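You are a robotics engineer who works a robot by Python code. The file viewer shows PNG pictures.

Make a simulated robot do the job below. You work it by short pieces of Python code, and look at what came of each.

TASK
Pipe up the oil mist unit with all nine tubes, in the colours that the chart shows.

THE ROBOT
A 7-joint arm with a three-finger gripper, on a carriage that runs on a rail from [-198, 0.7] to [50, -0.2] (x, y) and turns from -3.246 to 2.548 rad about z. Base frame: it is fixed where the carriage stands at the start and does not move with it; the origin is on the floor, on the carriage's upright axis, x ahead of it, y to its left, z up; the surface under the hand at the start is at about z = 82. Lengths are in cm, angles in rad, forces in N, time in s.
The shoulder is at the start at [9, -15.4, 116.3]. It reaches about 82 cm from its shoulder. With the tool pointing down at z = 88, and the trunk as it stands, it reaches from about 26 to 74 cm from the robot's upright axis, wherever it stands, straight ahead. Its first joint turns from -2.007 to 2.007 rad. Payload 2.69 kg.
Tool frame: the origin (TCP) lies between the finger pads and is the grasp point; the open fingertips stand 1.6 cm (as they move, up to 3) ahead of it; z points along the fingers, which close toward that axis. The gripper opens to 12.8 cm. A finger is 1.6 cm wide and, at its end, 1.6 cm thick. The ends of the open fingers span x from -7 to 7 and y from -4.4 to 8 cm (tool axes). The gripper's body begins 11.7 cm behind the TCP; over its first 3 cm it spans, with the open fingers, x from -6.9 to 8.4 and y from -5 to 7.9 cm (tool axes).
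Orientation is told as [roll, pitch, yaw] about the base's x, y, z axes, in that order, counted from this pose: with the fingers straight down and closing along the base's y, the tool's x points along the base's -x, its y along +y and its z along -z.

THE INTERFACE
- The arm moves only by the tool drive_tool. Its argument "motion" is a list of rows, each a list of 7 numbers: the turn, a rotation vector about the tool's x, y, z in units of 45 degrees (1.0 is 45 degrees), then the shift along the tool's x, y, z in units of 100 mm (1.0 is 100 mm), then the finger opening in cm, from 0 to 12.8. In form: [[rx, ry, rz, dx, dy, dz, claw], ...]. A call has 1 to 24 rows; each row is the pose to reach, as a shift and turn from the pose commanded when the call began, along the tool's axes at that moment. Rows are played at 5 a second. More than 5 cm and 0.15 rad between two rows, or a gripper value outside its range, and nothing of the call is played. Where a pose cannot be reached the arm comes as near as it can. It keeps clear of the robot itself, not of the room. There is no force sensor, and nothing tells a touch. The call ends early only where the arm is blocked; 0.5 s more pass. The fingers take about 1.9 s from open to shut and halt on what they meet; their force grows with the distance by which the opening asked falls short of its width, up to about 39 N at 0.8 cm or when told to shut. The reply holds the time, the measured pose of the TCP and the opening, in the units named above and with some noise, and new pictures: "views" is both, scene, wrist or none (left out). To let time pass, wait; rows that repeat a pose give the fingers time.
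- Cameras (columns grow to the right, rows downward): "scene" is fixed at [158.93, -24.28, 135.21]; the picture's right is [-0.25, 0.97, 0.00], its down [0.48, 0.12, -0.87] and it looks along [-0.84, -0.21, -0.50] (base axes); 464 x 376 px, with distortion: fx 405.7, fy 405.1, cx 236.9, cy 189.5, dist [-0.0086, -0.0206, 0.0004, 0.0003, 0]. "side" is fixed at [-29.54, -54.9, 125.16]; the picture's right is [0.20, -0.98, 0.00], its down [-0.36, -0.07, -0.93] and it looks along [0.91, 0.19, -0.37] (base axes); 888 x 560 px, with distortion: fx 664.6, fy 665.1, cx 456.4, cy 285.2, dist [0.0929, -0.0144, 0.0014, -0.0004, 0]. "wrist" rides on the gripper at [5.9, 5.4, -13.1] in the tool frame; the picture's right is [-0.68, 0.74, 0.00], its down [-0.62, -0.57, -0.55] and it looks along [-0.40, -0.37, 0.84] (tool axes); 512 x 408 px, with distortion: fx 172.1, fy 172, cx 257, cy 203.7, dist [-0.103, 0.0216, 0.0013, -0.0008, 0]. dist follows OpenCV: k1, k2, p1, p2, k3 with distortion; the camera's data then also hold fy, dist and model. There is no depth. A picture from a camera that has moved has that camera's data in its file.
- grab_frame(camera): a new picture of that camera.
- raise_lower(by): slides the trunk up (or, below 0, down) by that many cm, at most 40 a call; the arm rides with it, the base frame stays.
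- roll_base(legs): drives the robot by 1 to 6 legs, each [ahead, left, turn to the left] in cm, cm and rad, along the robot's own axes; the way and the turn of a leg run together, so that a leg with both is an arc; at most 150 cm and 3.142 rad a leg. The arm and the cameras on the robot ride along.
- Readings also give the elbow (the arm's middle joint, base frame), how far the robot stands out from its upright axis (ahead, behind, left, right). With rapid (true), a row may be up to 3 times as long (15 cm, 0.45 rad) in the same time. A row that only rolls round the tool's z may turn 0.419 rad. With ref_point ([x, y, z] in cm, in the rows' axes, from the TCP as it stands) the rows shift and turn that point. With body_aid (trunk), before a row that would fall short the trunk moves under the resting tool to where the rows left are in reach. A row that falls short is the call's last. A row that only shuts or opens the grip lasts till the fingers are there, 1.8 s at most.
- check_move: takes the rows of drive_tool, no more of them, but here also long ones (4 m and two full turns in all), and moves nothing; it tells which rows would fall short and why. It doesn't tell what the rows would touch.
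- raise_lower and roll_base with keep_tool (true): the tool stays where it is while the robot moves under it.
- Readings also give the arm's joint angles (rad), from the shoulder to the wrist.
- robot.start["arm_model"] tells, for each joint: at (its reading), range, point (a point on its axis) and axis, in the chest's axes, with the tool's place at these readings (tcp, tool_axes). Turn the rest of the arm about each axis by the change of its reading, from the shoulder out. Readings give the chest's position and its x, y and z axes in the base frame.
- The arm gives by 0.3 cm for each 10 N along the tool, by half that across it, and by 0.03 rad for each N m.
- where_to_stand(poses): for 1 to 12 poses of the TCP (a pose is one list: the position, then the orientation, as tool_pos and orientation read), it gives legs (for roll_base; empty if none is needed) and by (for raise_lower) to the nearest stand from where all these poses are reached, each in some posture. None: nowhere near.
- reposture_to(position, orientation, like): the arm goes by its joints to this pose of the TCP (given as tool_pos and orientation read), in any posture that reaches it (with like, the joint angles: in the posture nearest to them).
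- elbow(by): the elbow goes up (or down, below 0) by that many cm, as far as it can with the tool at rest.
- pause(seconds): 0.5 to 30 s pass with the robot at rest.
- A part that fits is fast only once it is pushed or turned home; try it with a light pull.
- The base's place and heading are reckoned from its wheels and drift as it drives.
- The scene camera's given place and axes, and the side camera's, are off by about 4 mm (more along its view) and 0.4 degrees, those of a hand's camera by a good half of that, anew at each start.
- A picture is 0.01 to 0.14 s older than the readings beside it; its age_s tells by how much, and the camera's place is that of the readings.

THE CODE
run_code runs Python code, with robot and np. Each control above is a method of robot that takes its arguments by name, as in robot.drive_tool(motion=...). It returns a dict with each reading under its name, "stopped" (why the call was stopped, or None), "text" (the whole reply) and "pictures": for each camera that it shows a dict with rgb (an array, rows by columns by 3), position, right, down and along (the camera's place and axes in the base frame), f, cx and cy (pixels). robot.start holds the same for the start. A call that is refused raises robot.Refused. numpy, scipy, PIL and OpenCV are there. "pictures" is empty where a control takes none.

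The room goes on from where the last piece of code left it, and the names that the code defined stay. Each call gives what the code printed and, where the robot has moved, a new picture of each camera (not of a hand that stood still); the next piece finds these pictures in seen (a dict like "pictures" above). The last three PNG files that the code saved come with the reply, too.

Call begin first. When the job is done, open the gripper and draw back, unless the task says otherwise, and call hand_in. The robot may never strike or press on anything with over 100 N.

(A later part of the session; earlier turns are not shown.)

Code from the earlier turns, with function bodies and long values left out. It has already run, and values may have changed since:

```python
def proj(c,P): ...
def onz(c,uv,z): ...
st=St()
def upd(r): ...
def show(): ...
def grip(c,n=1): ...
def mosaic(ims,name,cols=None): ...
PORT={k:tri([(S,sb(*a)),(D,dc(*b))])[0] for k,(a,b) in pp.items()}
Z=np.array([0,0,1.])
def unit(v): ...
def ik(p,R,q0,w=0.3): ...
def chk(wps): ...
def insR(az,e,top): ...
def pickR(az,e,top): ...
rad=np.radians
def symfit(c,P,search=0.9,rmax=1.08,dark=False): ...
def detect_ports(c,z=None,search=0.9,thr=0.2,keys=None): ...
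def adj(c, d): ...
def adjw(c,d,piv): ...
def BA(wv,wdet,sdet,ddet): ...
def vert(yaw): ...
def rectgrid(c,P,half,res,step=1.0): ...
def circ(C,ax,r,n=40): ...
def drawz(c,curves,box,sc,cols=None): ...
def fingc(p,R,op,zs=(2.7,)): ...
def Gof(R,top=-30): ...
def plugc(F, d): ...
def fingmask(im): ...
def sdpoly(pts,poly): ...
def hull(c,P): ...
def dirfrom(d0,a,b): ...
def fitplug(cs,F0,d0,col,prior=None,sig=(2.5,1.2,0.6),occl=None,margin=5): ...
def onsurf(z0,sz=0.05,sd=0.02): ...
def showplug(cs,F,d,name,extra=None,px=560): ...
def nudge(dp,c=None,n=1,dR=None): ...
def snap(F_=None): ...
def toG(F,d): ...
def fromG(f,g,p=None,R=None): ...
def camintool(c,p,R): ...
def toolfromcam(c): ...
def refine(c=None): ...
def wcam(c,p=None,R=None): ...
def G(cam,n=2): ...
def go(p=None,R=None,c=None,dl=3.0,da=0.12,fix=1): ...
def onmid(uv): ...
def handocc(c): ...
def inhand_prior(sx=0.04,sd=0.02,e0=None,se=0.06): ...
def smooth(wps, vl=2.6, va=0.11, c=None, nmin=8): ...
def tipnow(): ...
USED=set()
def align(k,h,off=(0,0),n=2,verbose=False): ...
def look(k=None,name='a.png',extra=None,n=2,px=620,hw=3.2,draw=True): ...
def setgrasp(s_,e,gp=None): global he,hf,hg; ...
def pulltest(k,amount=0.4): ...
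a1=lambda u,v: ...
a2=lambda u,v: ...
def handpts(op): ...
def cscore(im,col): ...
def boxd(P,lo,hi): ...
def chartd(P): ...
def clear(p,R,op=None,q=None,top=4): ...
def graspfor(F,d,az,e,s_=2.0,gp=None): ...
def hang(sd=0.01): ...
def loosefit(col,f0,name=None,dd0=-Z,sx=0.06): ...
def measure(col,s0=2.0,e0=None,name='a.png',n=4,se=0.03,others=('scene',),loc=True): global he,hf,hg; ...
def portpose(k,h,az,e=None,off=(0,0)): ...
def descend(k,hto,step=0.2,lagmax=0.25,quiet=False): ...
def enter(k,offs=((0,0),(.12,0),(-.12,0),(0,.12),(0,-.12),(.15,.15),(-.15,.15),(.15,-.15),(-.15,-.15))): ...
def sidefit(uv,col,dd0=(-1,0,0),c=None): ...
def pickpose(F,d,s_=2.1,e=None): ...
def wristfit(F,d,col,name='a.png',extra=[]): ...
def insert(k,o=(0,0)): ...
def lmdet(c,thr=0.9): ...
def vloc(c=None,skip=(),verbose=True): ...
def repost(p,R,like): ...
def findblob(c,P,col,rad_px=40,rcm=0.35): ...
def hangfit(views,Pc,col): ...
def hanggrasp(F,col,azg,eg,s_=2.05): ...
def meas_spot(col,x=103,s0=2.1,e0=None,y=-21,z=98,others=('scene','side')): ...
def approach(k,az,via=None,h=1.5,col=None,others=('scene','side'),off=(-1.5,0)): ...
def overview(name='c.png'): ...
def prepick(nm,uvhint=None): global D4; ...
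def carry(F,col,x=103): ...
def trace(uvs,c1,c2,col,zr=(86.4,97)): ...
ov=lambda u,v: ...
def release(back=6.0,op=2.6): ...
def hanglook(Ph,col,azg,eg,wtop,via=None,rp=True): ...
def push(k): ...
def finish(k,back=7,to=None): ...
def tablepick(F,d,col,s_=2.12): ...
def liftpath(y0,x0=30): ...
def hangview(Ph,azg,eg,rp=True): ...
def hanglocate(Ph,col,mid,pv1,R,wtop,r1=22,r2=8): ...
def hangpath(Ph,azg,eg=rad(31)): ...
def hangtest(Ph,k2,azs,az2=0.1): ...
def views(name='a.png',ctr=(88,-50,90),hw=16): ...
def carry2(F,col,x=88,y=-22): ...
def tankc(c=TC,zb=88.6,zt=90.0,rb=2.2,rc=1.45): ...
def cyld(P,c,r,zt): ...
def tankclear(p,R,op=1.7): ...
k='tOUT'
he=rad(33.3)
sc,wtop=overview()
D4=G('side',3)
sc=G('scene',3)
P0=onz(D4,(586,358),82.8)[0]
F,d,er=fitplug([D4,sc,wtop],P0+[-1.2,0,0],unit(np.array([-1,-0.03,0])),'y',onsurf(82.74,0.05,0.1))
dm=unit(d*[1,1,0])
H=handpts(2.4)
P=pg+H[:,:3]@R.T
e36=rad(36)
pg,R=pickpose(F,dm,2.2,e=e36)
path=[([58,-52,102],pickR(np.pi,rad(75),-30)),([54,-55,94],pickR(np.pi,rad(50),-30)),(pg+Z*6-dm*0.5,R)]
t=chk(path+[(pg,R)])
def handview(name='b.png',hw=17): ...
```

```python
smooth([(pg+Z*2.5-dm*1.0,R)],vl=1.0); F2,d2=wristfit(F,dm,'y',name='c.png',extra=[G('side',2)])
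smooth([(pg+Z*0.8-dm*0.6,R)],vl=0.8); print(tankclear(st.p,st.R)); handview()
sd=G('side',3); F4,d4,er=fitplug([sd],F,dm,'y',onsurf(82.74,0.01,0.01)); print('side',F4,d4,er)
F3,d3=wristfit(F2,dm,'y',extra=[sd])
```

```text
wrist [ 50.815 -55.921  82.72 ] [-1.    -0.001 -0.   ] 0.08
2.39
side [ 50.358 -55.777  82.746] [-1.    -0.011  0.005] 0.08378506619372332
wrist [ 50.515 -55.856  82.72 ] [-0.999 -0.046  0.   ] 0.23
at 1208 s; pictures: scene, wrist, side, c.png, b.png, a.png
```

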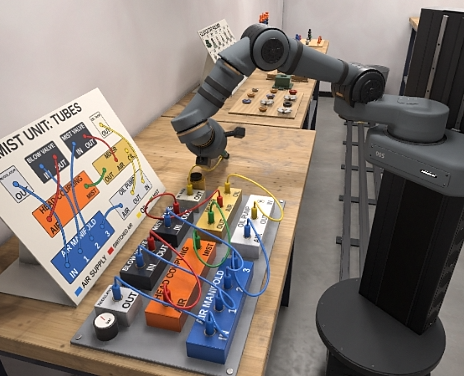

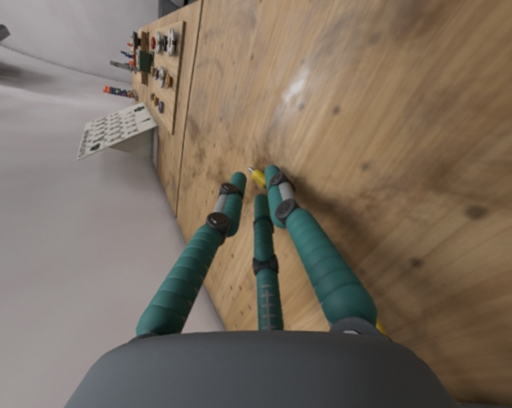

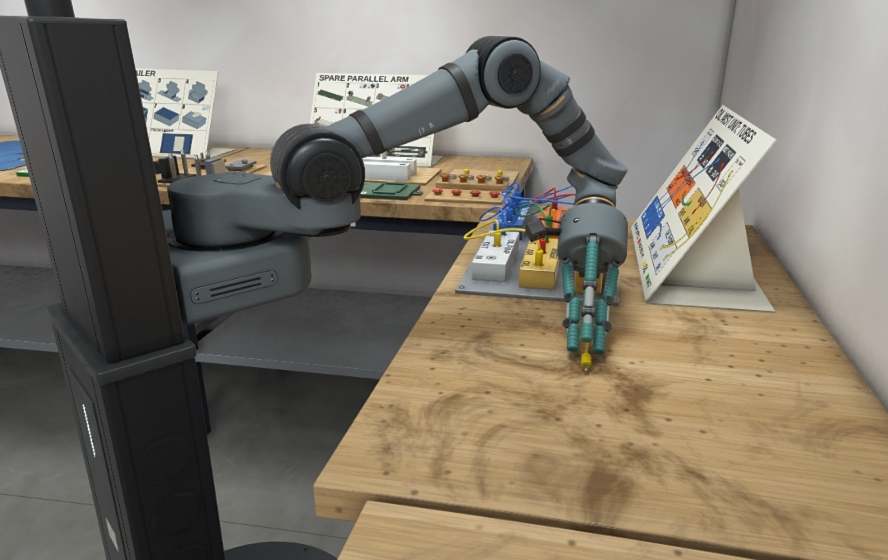

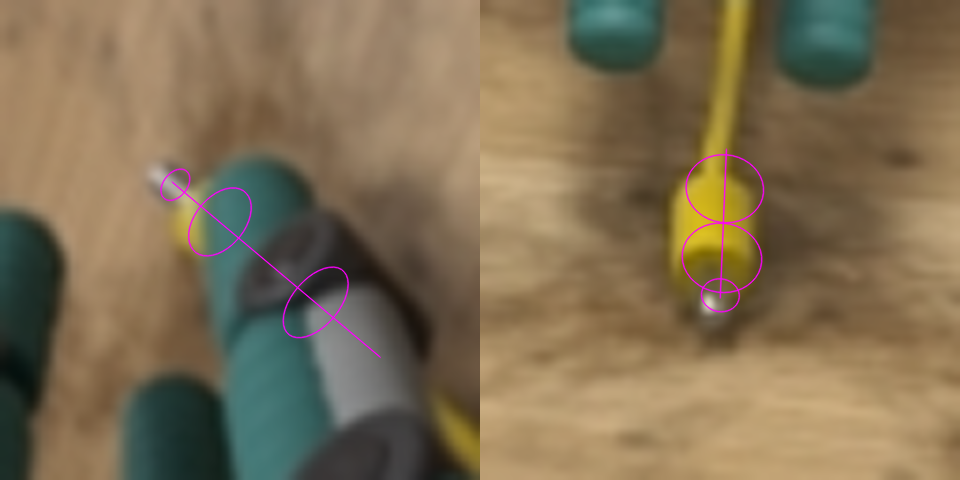

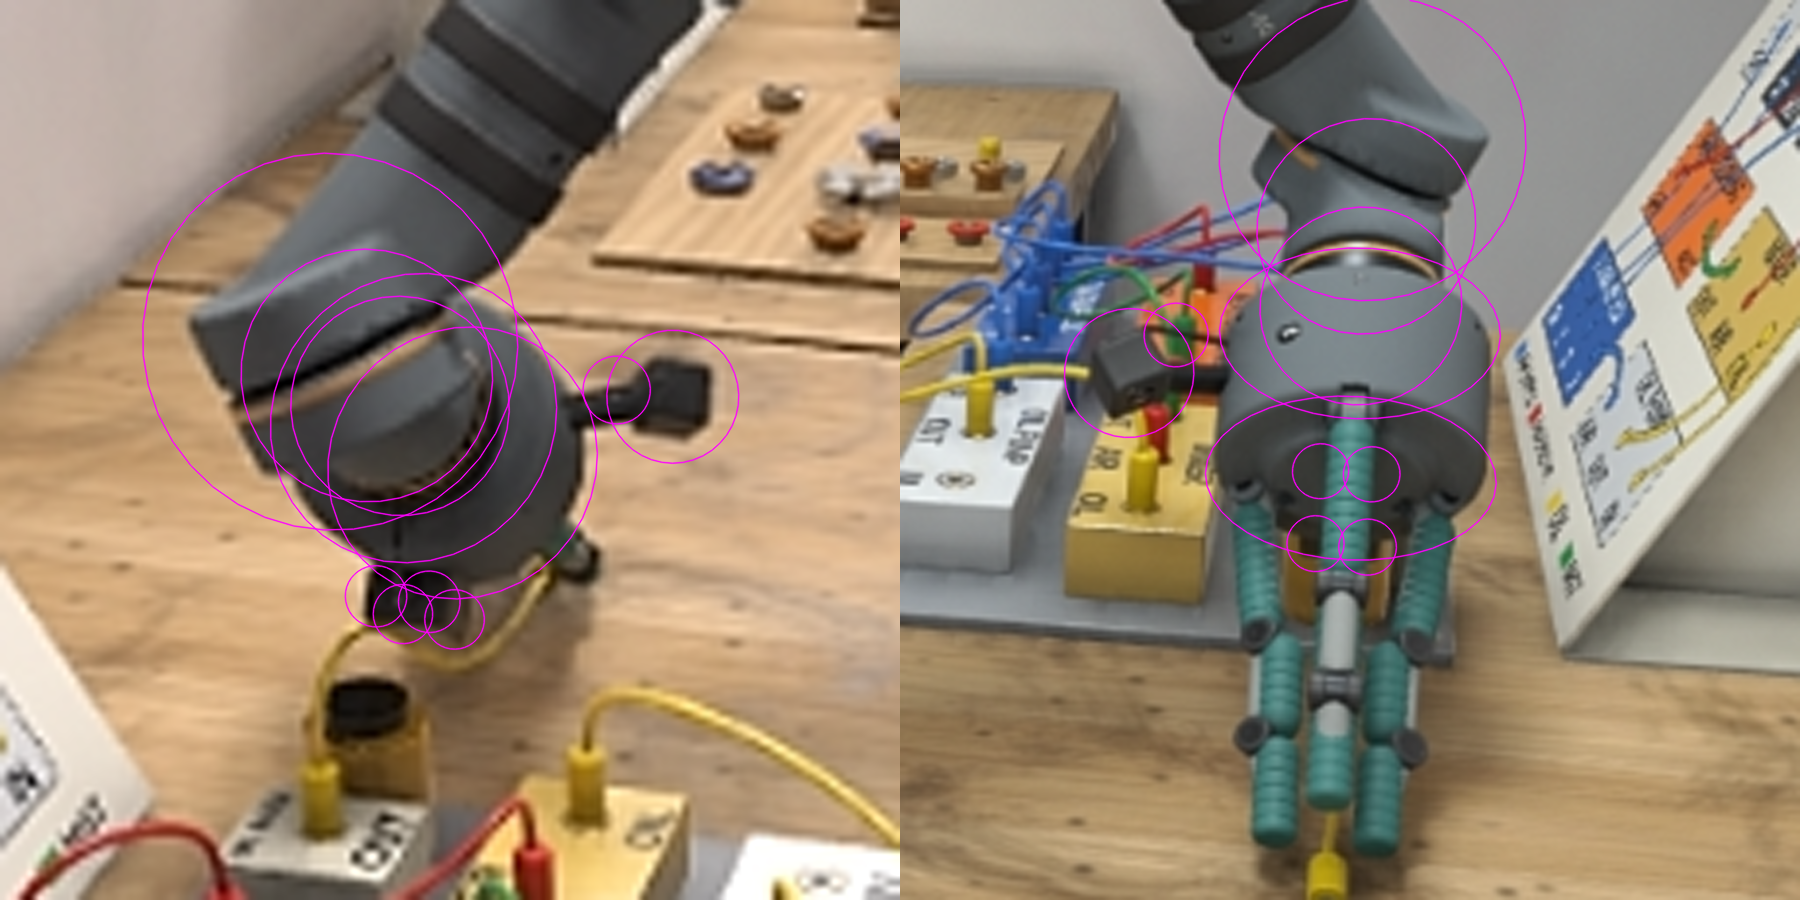

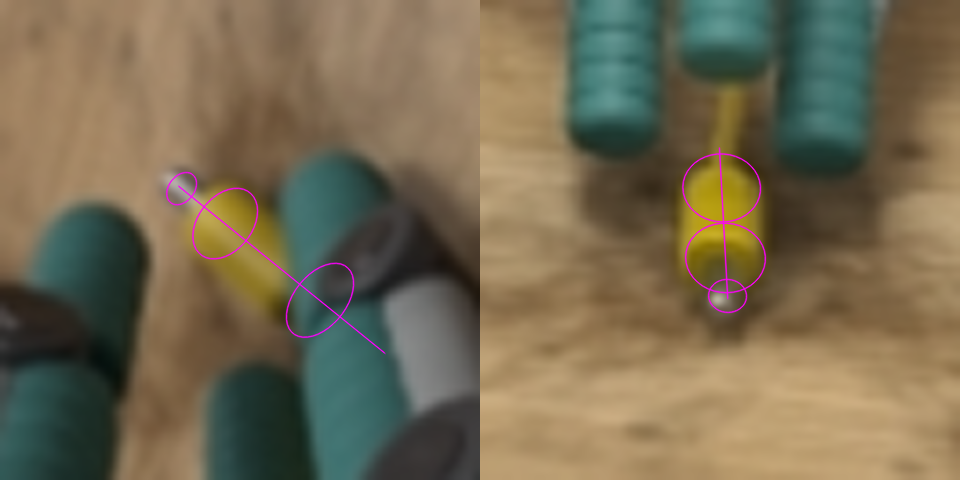

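```python
Fm=np.array([50.38,-55.81,82.72]); dm=unit(np.array([-1,-0.005,0])); e_=rad(34.5); pg,R=pickpose(Fm,dm,2.17,e=e_); print(tankclear(pg,R))
go(pg+Z*0.6,R,dl=0.5,fix=1); refine()
nudge((pg-Z*0.2-st.p),n=2); refine(); print('down',(st.p-pg).round(2))
grip(1.9,1); grip(1.3,2); grip(0,1); print('open',st.open)
if 1.5<st.open<1.9:
    nudge([0.8,0,3.5],n=5); refine(); setgrasp(2.17,e_); a=snap(); mosaic(a[2:],'a.png'); print(st.open)
```

```text
2.09
down [0.09 0.1  0.1 ]
open 1.73
1.73
at 1214 s; pictures: scene, wrist, side, a.png
```

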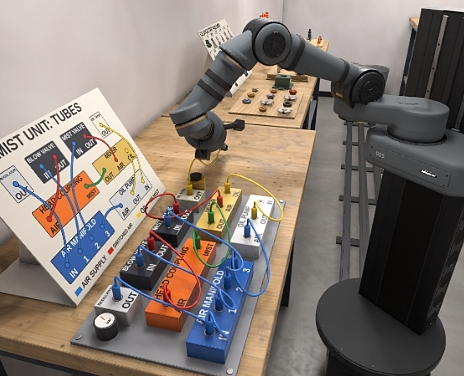

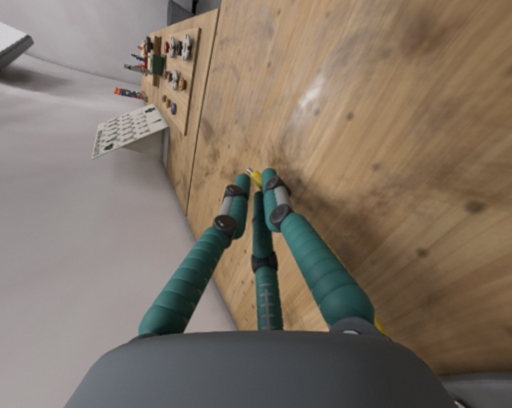

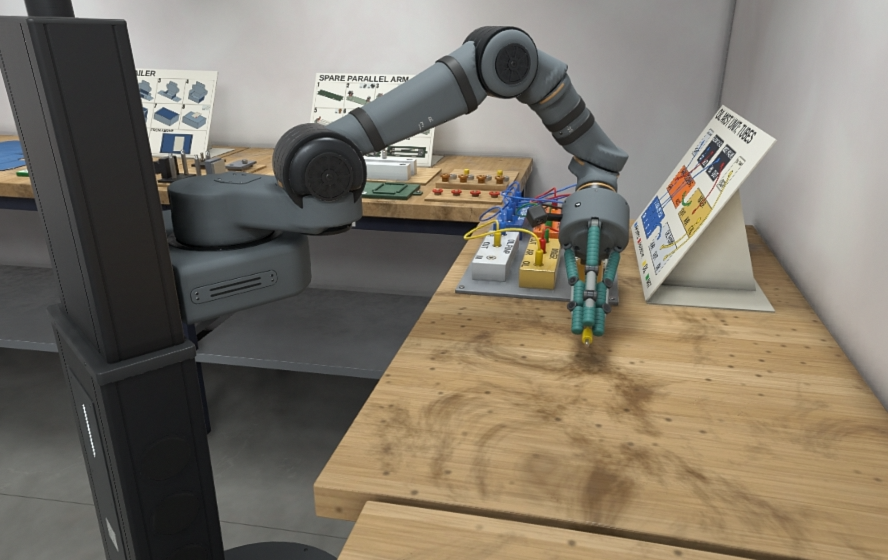

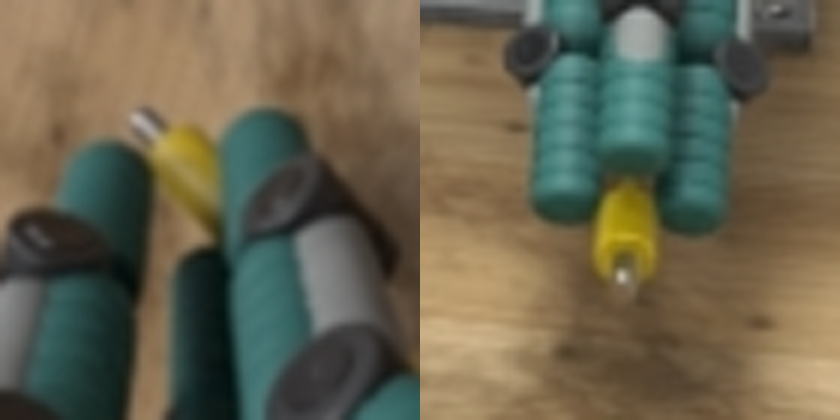

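```python
path=[([58,-54,93],pickR(np.pi,rad(50),-30)),([61,-50,97],pickR(np.pi,rad(85),-30)),([64,-45,98],insR(-0.25,rad(15),-30)),([67,-39,97],insR(-0.5,he,-30))]
t=chk(path+[portpose('pIN',3,-0.3,off=(-3,0)),portpose('pIN',-2.6,-0.3)]); print(t,[tankclear(np.array(p_,float),R_) for p_,R_ in path])
if t.startswith('every') and smooth(path):
    upd(robot.pause(seconds=1)); measure('y',2.15,rad(35),others=('scene','side'),name='b.png',se=0.02); show(); views('a.png',ctr=(76,-45,90),hw=16)
```

```text
every row is in reach [9.58, 13.9, 13.81, 15.47]
 vloc ['pIN'] 4 [ 0.02 -0.08  0.02] [-0.3  0.  -0.9] rms 1.26
f [0.083 0.267 4.646] e 30.7 lat 2.7 tip x 0.14 n -2.54 s 5.15 pinch s 2.15 z 2.80 3rd clear 0.54 err 0.30 open 1.72
t 1219.5 p [ 67.272 -39.098  97.045] o [0.328, -0.511, -1.11] open 1.72 q [ 1.785 -1.438 -0.021  2.452  0.934  0.379 -1.014] elbow [43.9, -16.49, 135.74] base [50.03, -0.06, -0.665] chest [49.8, -0.19, 106.77]
at 1220 s; pictures: scene, wrist, side, b.png, a.png
```

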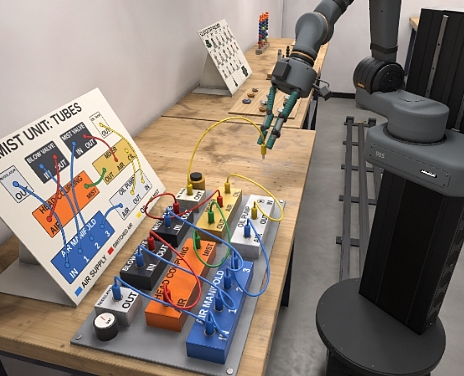

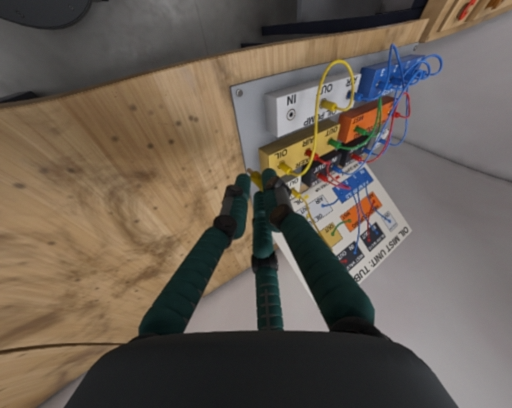

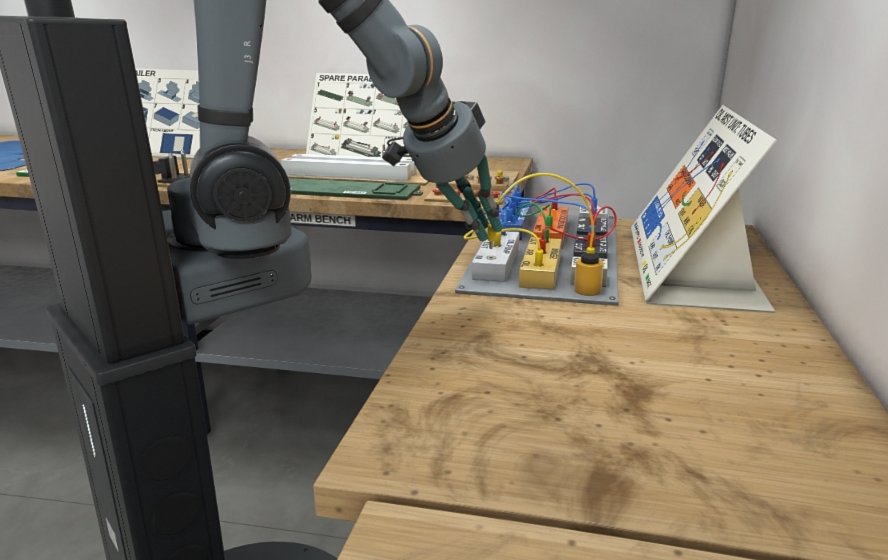

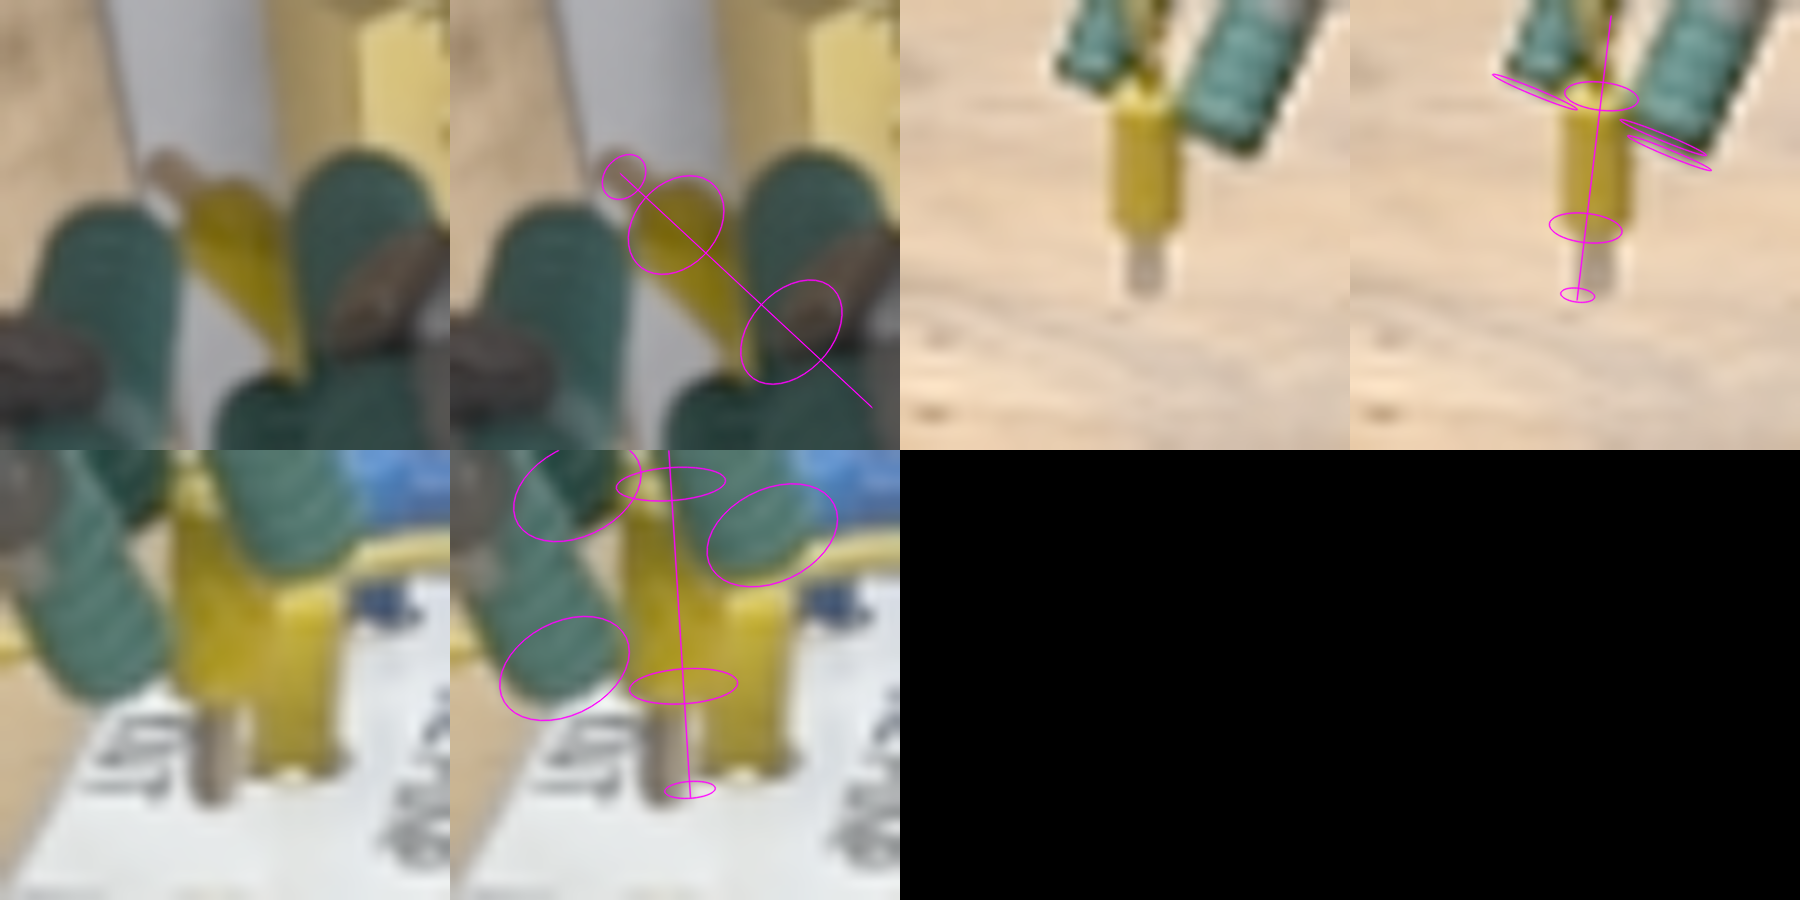

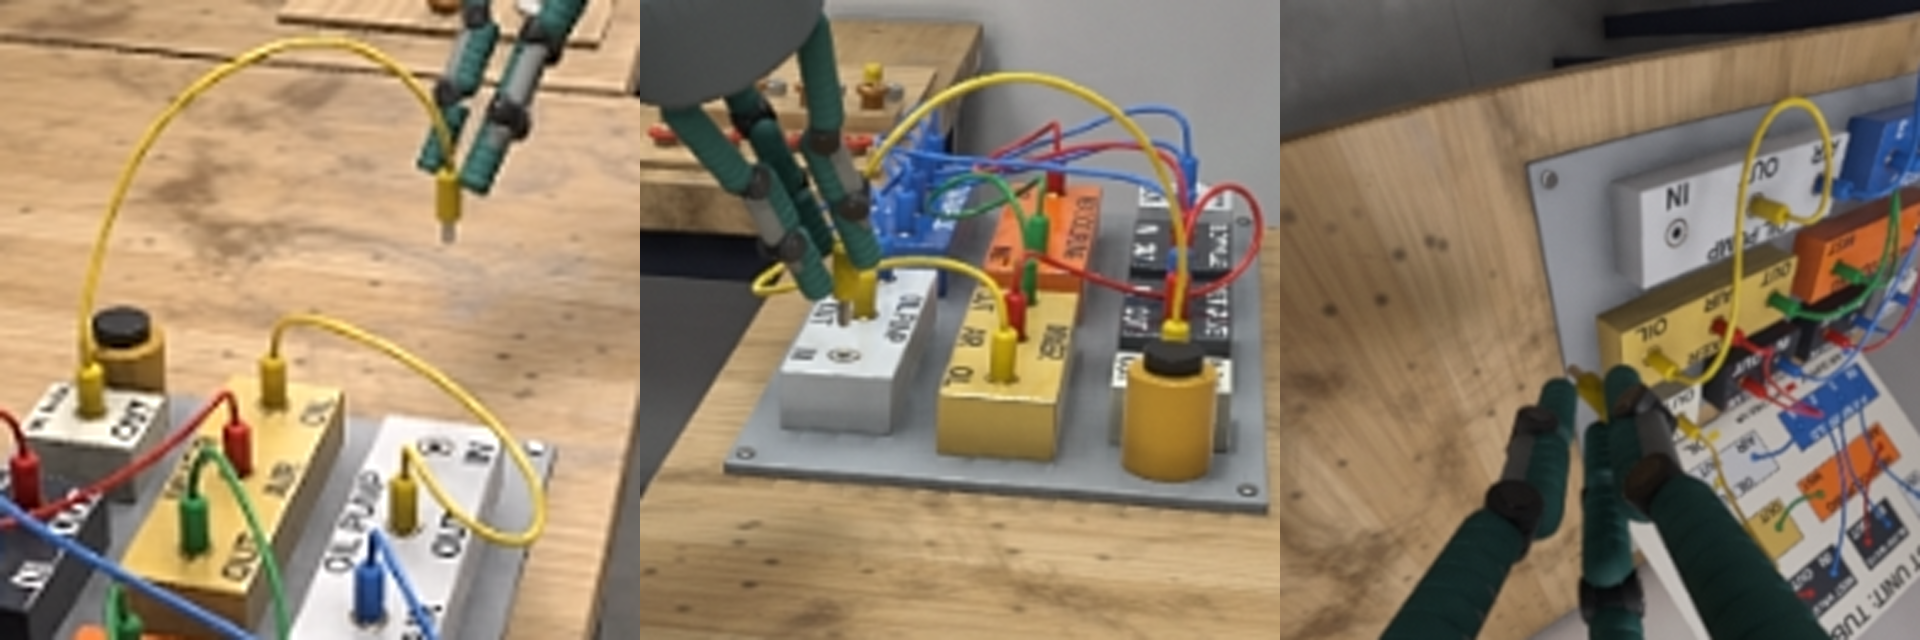

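```python
smooth([([69,-40,100],insR(-0.5,rad(35),-30))]); upd(robot.pause(seconds=1)); measure('y',2.1,rad(36),others=('scene','side'),name='b.png',se=0.02)
```

```text
vloc ['pIN'] 4 [0.08 0.03 0.04] [ 0.1 -0.6 -0.9] rms 1.35
f [0.077 0.466 4.564] e 31.1 lat 0.0 tip x 0.08 n -2.41 s 5.16 pinch s 2.51 z 2.42 3rd clear 0.55 err 0.21 open 1.72
at 1223 s; pictures: scene, wrist, side, b.png
```

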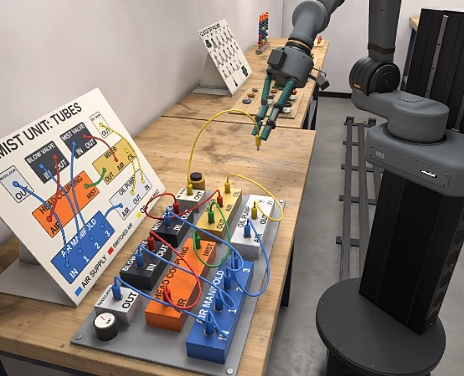

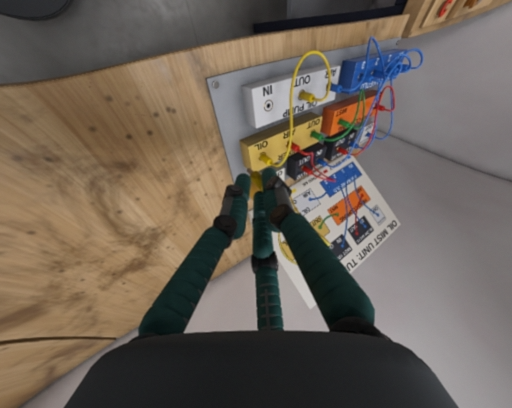

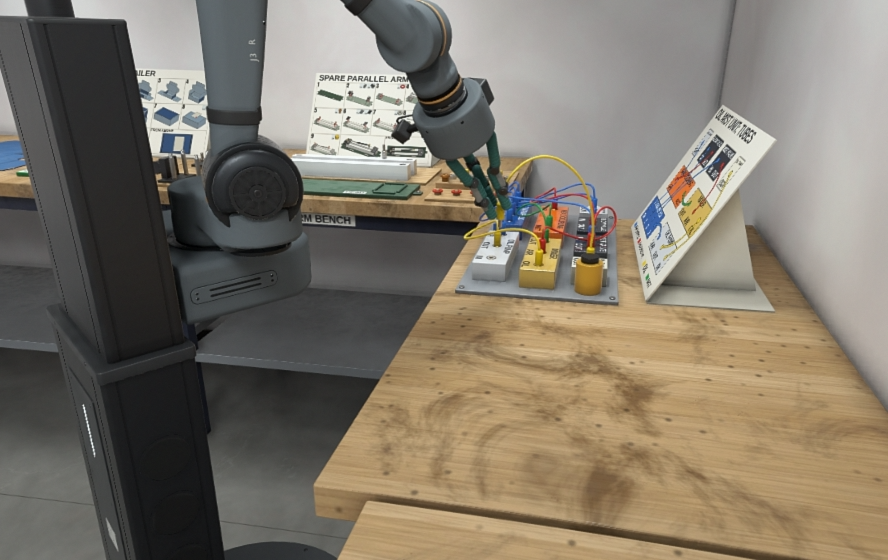

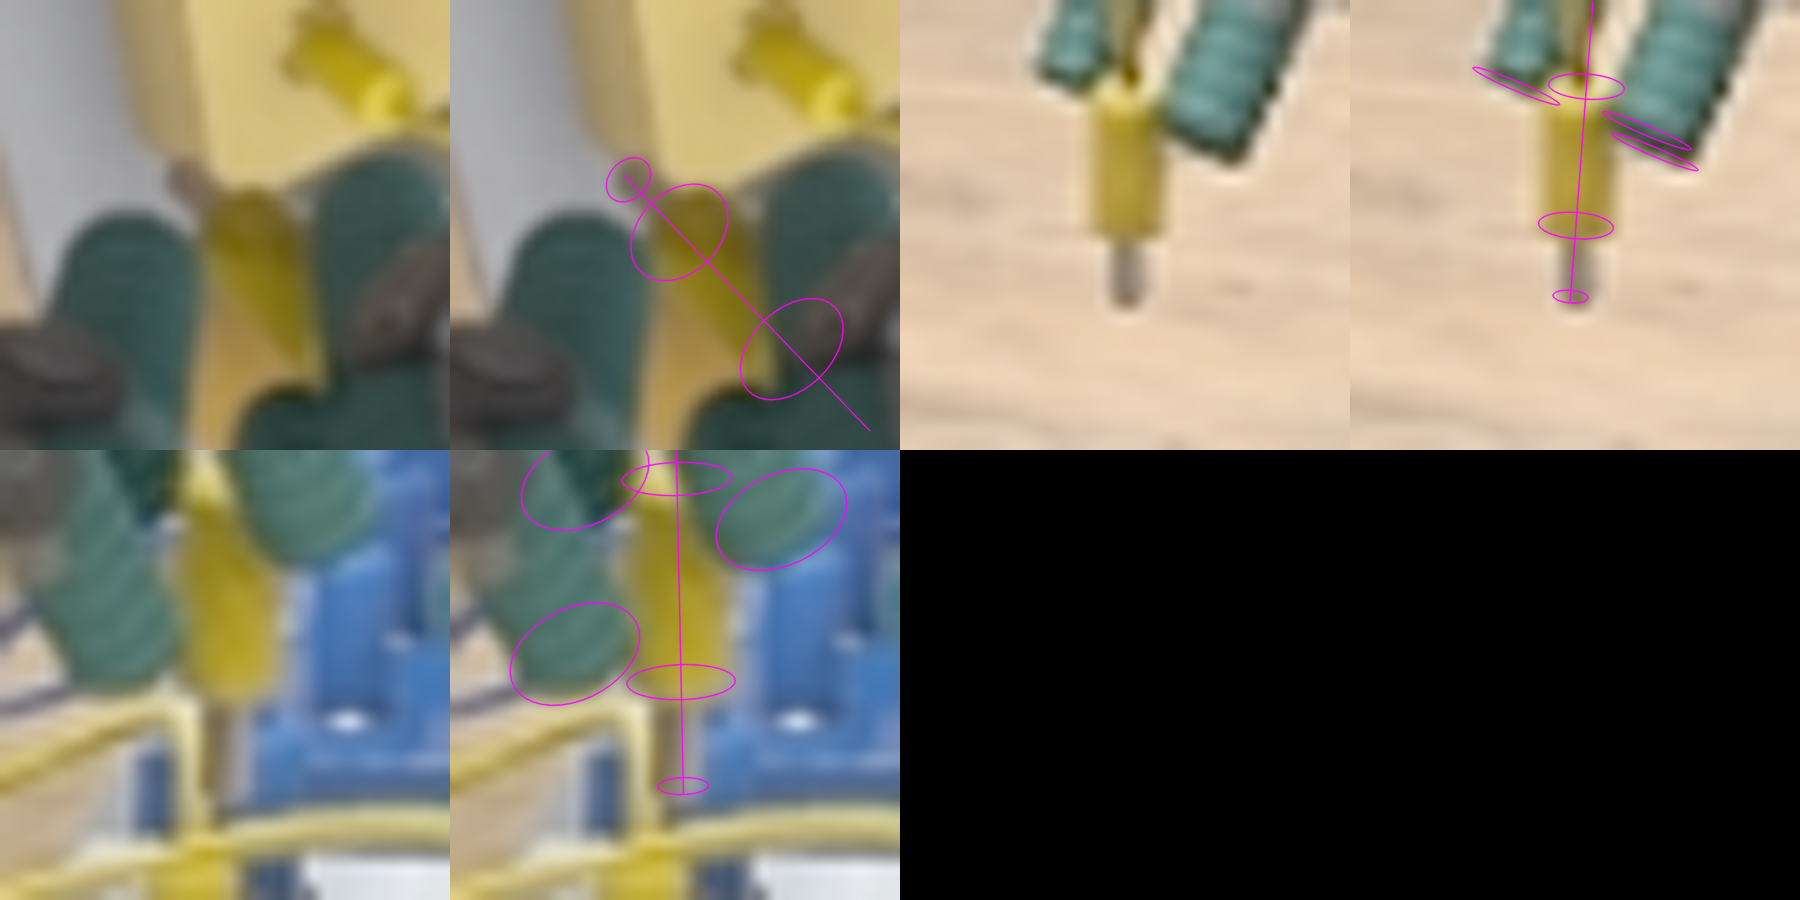

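```python
k='pIN'; he=rad(35.5); hg=np.array([0,np.sin(he),np.cos(he)]); hf=np.array([0.04,0.42,4.55]); az=-0.15
path=[portpose(k,3,az,off=(-6,0)),portpose(k,1.6,az,off=(-2.5,0)),portpose(k,1.4,az)]
t=chk(path+[portpose(k,-2.6,az)]); print(t,clear(*portpose(k,-1.45,az)))
if t.startswith('every') and smooth(path,vl=1.6):
    show(); f0,g0_,e0_=hf.copy(),hg.copy(),he
    measure('y',2.2,he,others=('scene',),name='b.png',se=0.012); fm,gm,em=hf,hg,he
    hf,hg,he=f0,g0_,e0_; align(k,0.6,verbose=True); look(k,n=3); views('c.png',ctr=(80,-42,90),hw=12)
```

```text
every row is in reach [(0.9, 'blocks', 'fing'), (5.0, 'bench', 'fing'), (6.2, 'pOUT', 'fing'), (6.3, 'xOIL', 'fing')]
t 1225.9 p [ 78.127 -37.988  92.971] o [0.349, -0.525, -0.774] open 1.72 q [ 1.689 -1.52   0.304  2.248  1.248  0.449 -1.515] elbow [51.47, -24.11, 132.98] base [50.03, -0.06, -0.665] chest [49.79, -0.19, 106.77]
 vloc ['pIN'] 2 [ 0.   -0.03  0.04] [-0.2 -0.1  0.1] rms 0.55
f [0.096 0.258 4.445] e 35.1 lat 2.2 tip x 0.14 n -2.38 s 4.97 pinch s 1.89 z 2.90 3rd clear 0.16 err 0.21 open 1.72
 vloc ['pIN'] 2 [ 0.   -0.03  0.04] [-0.3 -0.1  0.1] rms 0.57
 vloc [] 2 [ 0.05 -0.03  0.09] [ 0.  -0.3 -0.2] rms 0.52
no landmarks seen
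aligned [0.04 0.13 0.51]
no landmarks seen
at 1227 s; pictures: scene, wrist, side, b.png, a.png, c.png
```

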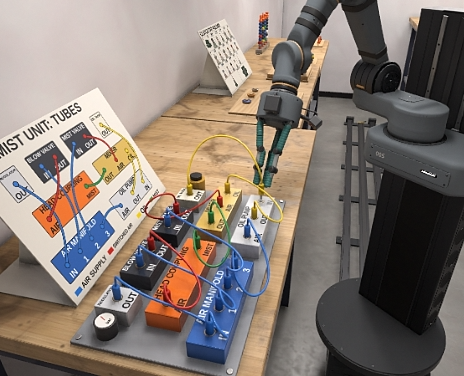

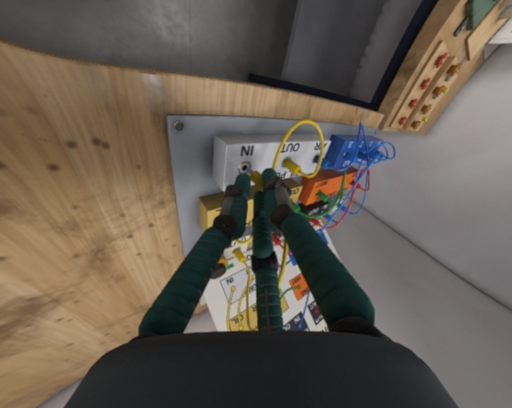

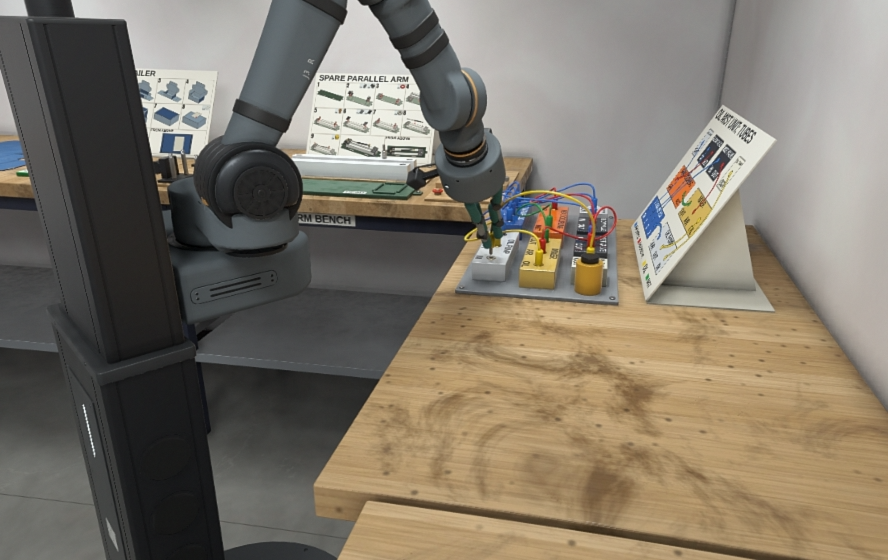

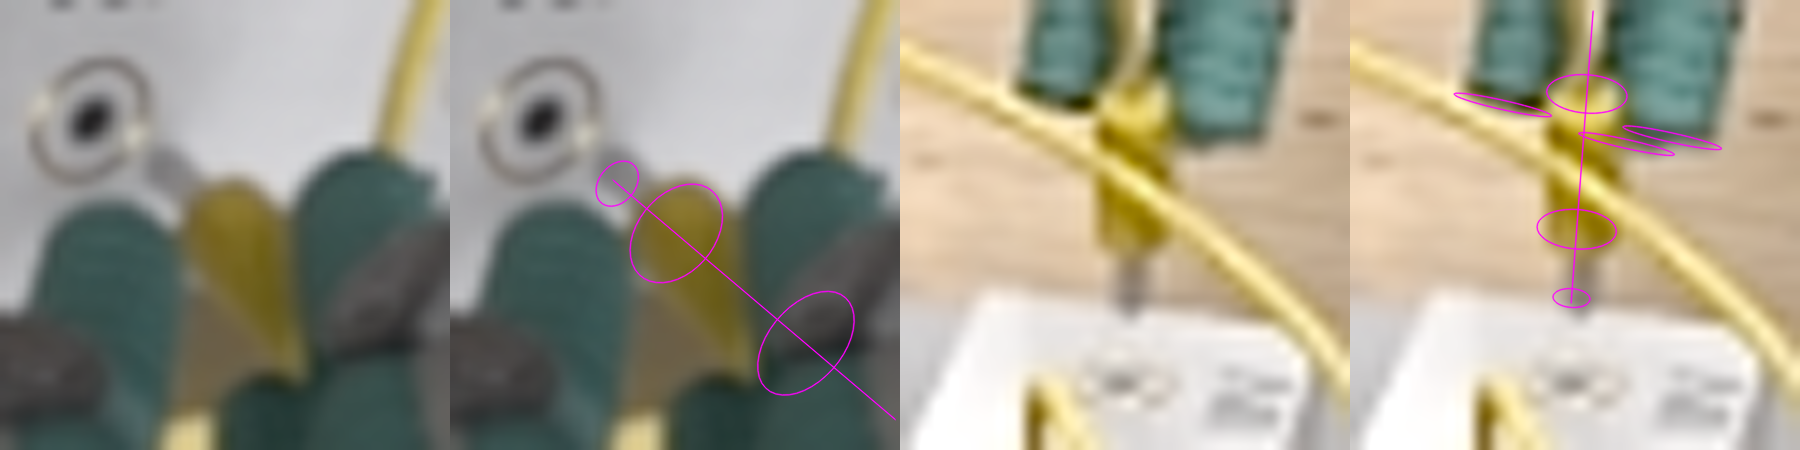

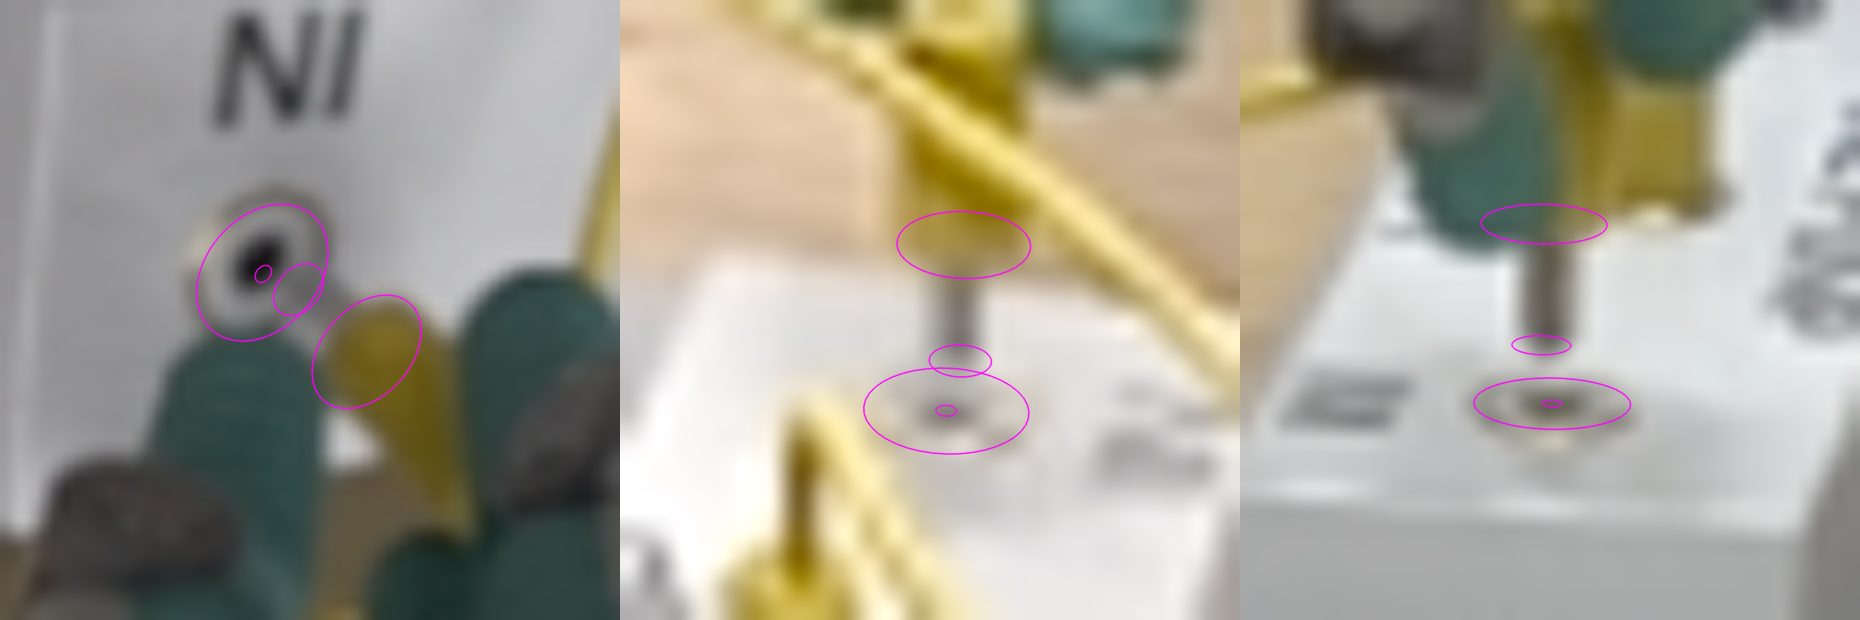

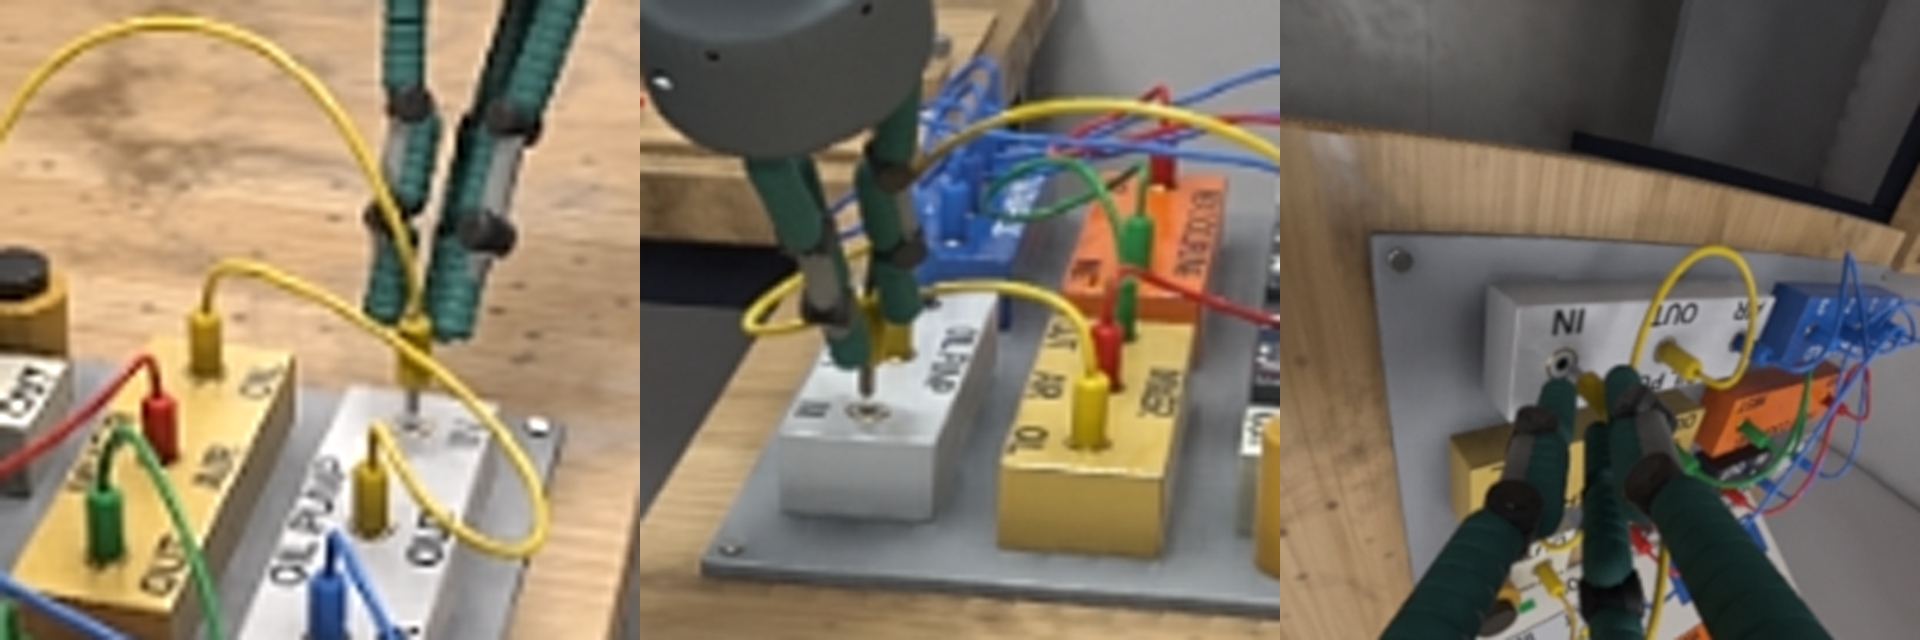

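```python
ok=insert(k,(0.02,0.03)); print(ok,st.depth,st.lag)
```

```text
no landmarks seen
aligned [-0.05  0.07  0.33]
no landmarks seen
no landmarks seen
no landmarks seen
no landmarks seen
no landmarks seen
no landmarks seen
no landmarks seen
tip/lag 0.21/0.06 -0.14/-0.11 -0.22/-0.03 -0.33/0.04 -0.45/0.10 -0.60/0.12 -0.62/0.13 xy [-0.14  0.01] open 1.72
no landmarks seen
no landmarks seen
no landmarks seen
no landmarks seen
no landmarks seen
no landmarks seen
no landmarks seen
no landmarks seen
tip/lag -0.85/0.10 -0.93/0.22 -0.92/0.43 -1.02/0.53 -1.41/0.34 -1.47/0.48 -1.48/0.67 -1.48/0.87 -1.46/1.09 xy [ 0.06 -0.01] open 1.67
no landmarks seen
True -1.457450715702123 1.0925492842978772
at 1235 s; pictures: scene, wrist, side, a.png
```

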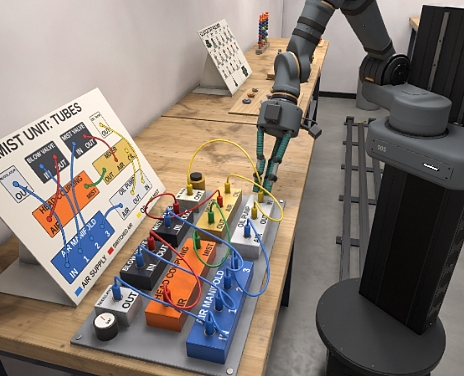

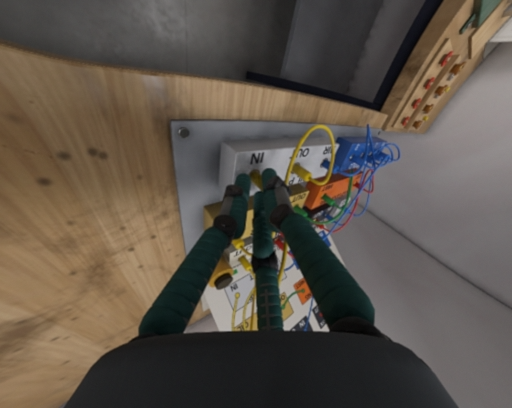

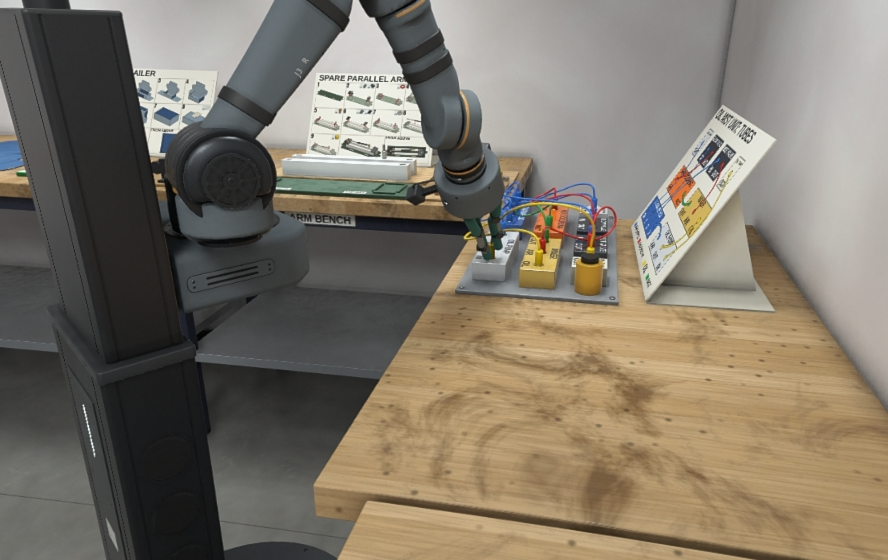

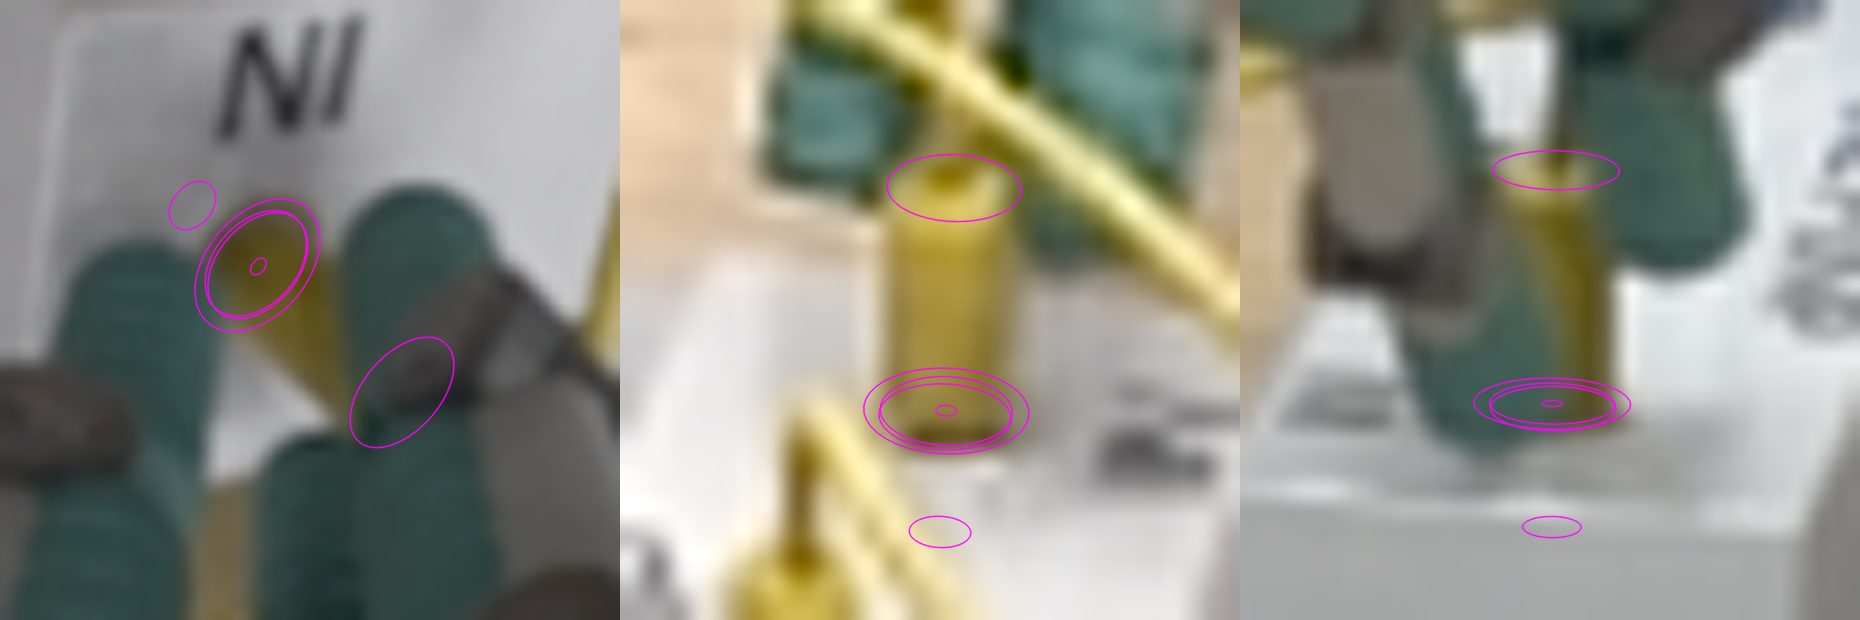

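```python
pulltest(k); release(6); USED.add(k); print(st.r['stopped'])
look(k,n=3,extra=plugc(PORT[k],-Z)[:2],name='b.png',px=480)
smooth([([70,-39,102],insR(-0.3,rad(24),-30)),([72,-42,110],insR(-0.4,rad(20),-30))]); sc,wtop=overview(); show()
```

```text
no landmarks seen
no landmarks seen
pull: pushed -1.46 eased -1.44 pulled -1.32 (cmd -1.06)
None
t 1243.7 p [ 72.025 -41.888 110.022] o [0.179, -0.305, -0.948] open 2.6 q [ 1.225 -0.937 -0.117  1.904 -0.14   1.248 -0.456] elbow [49.56, -18.8, 138.21] base [50.03, -0.06, -0.665] chest [49.84, -0.25, 108.88]
at 1244 s; pictures: scene, wrist, side, b.png, c.png
```

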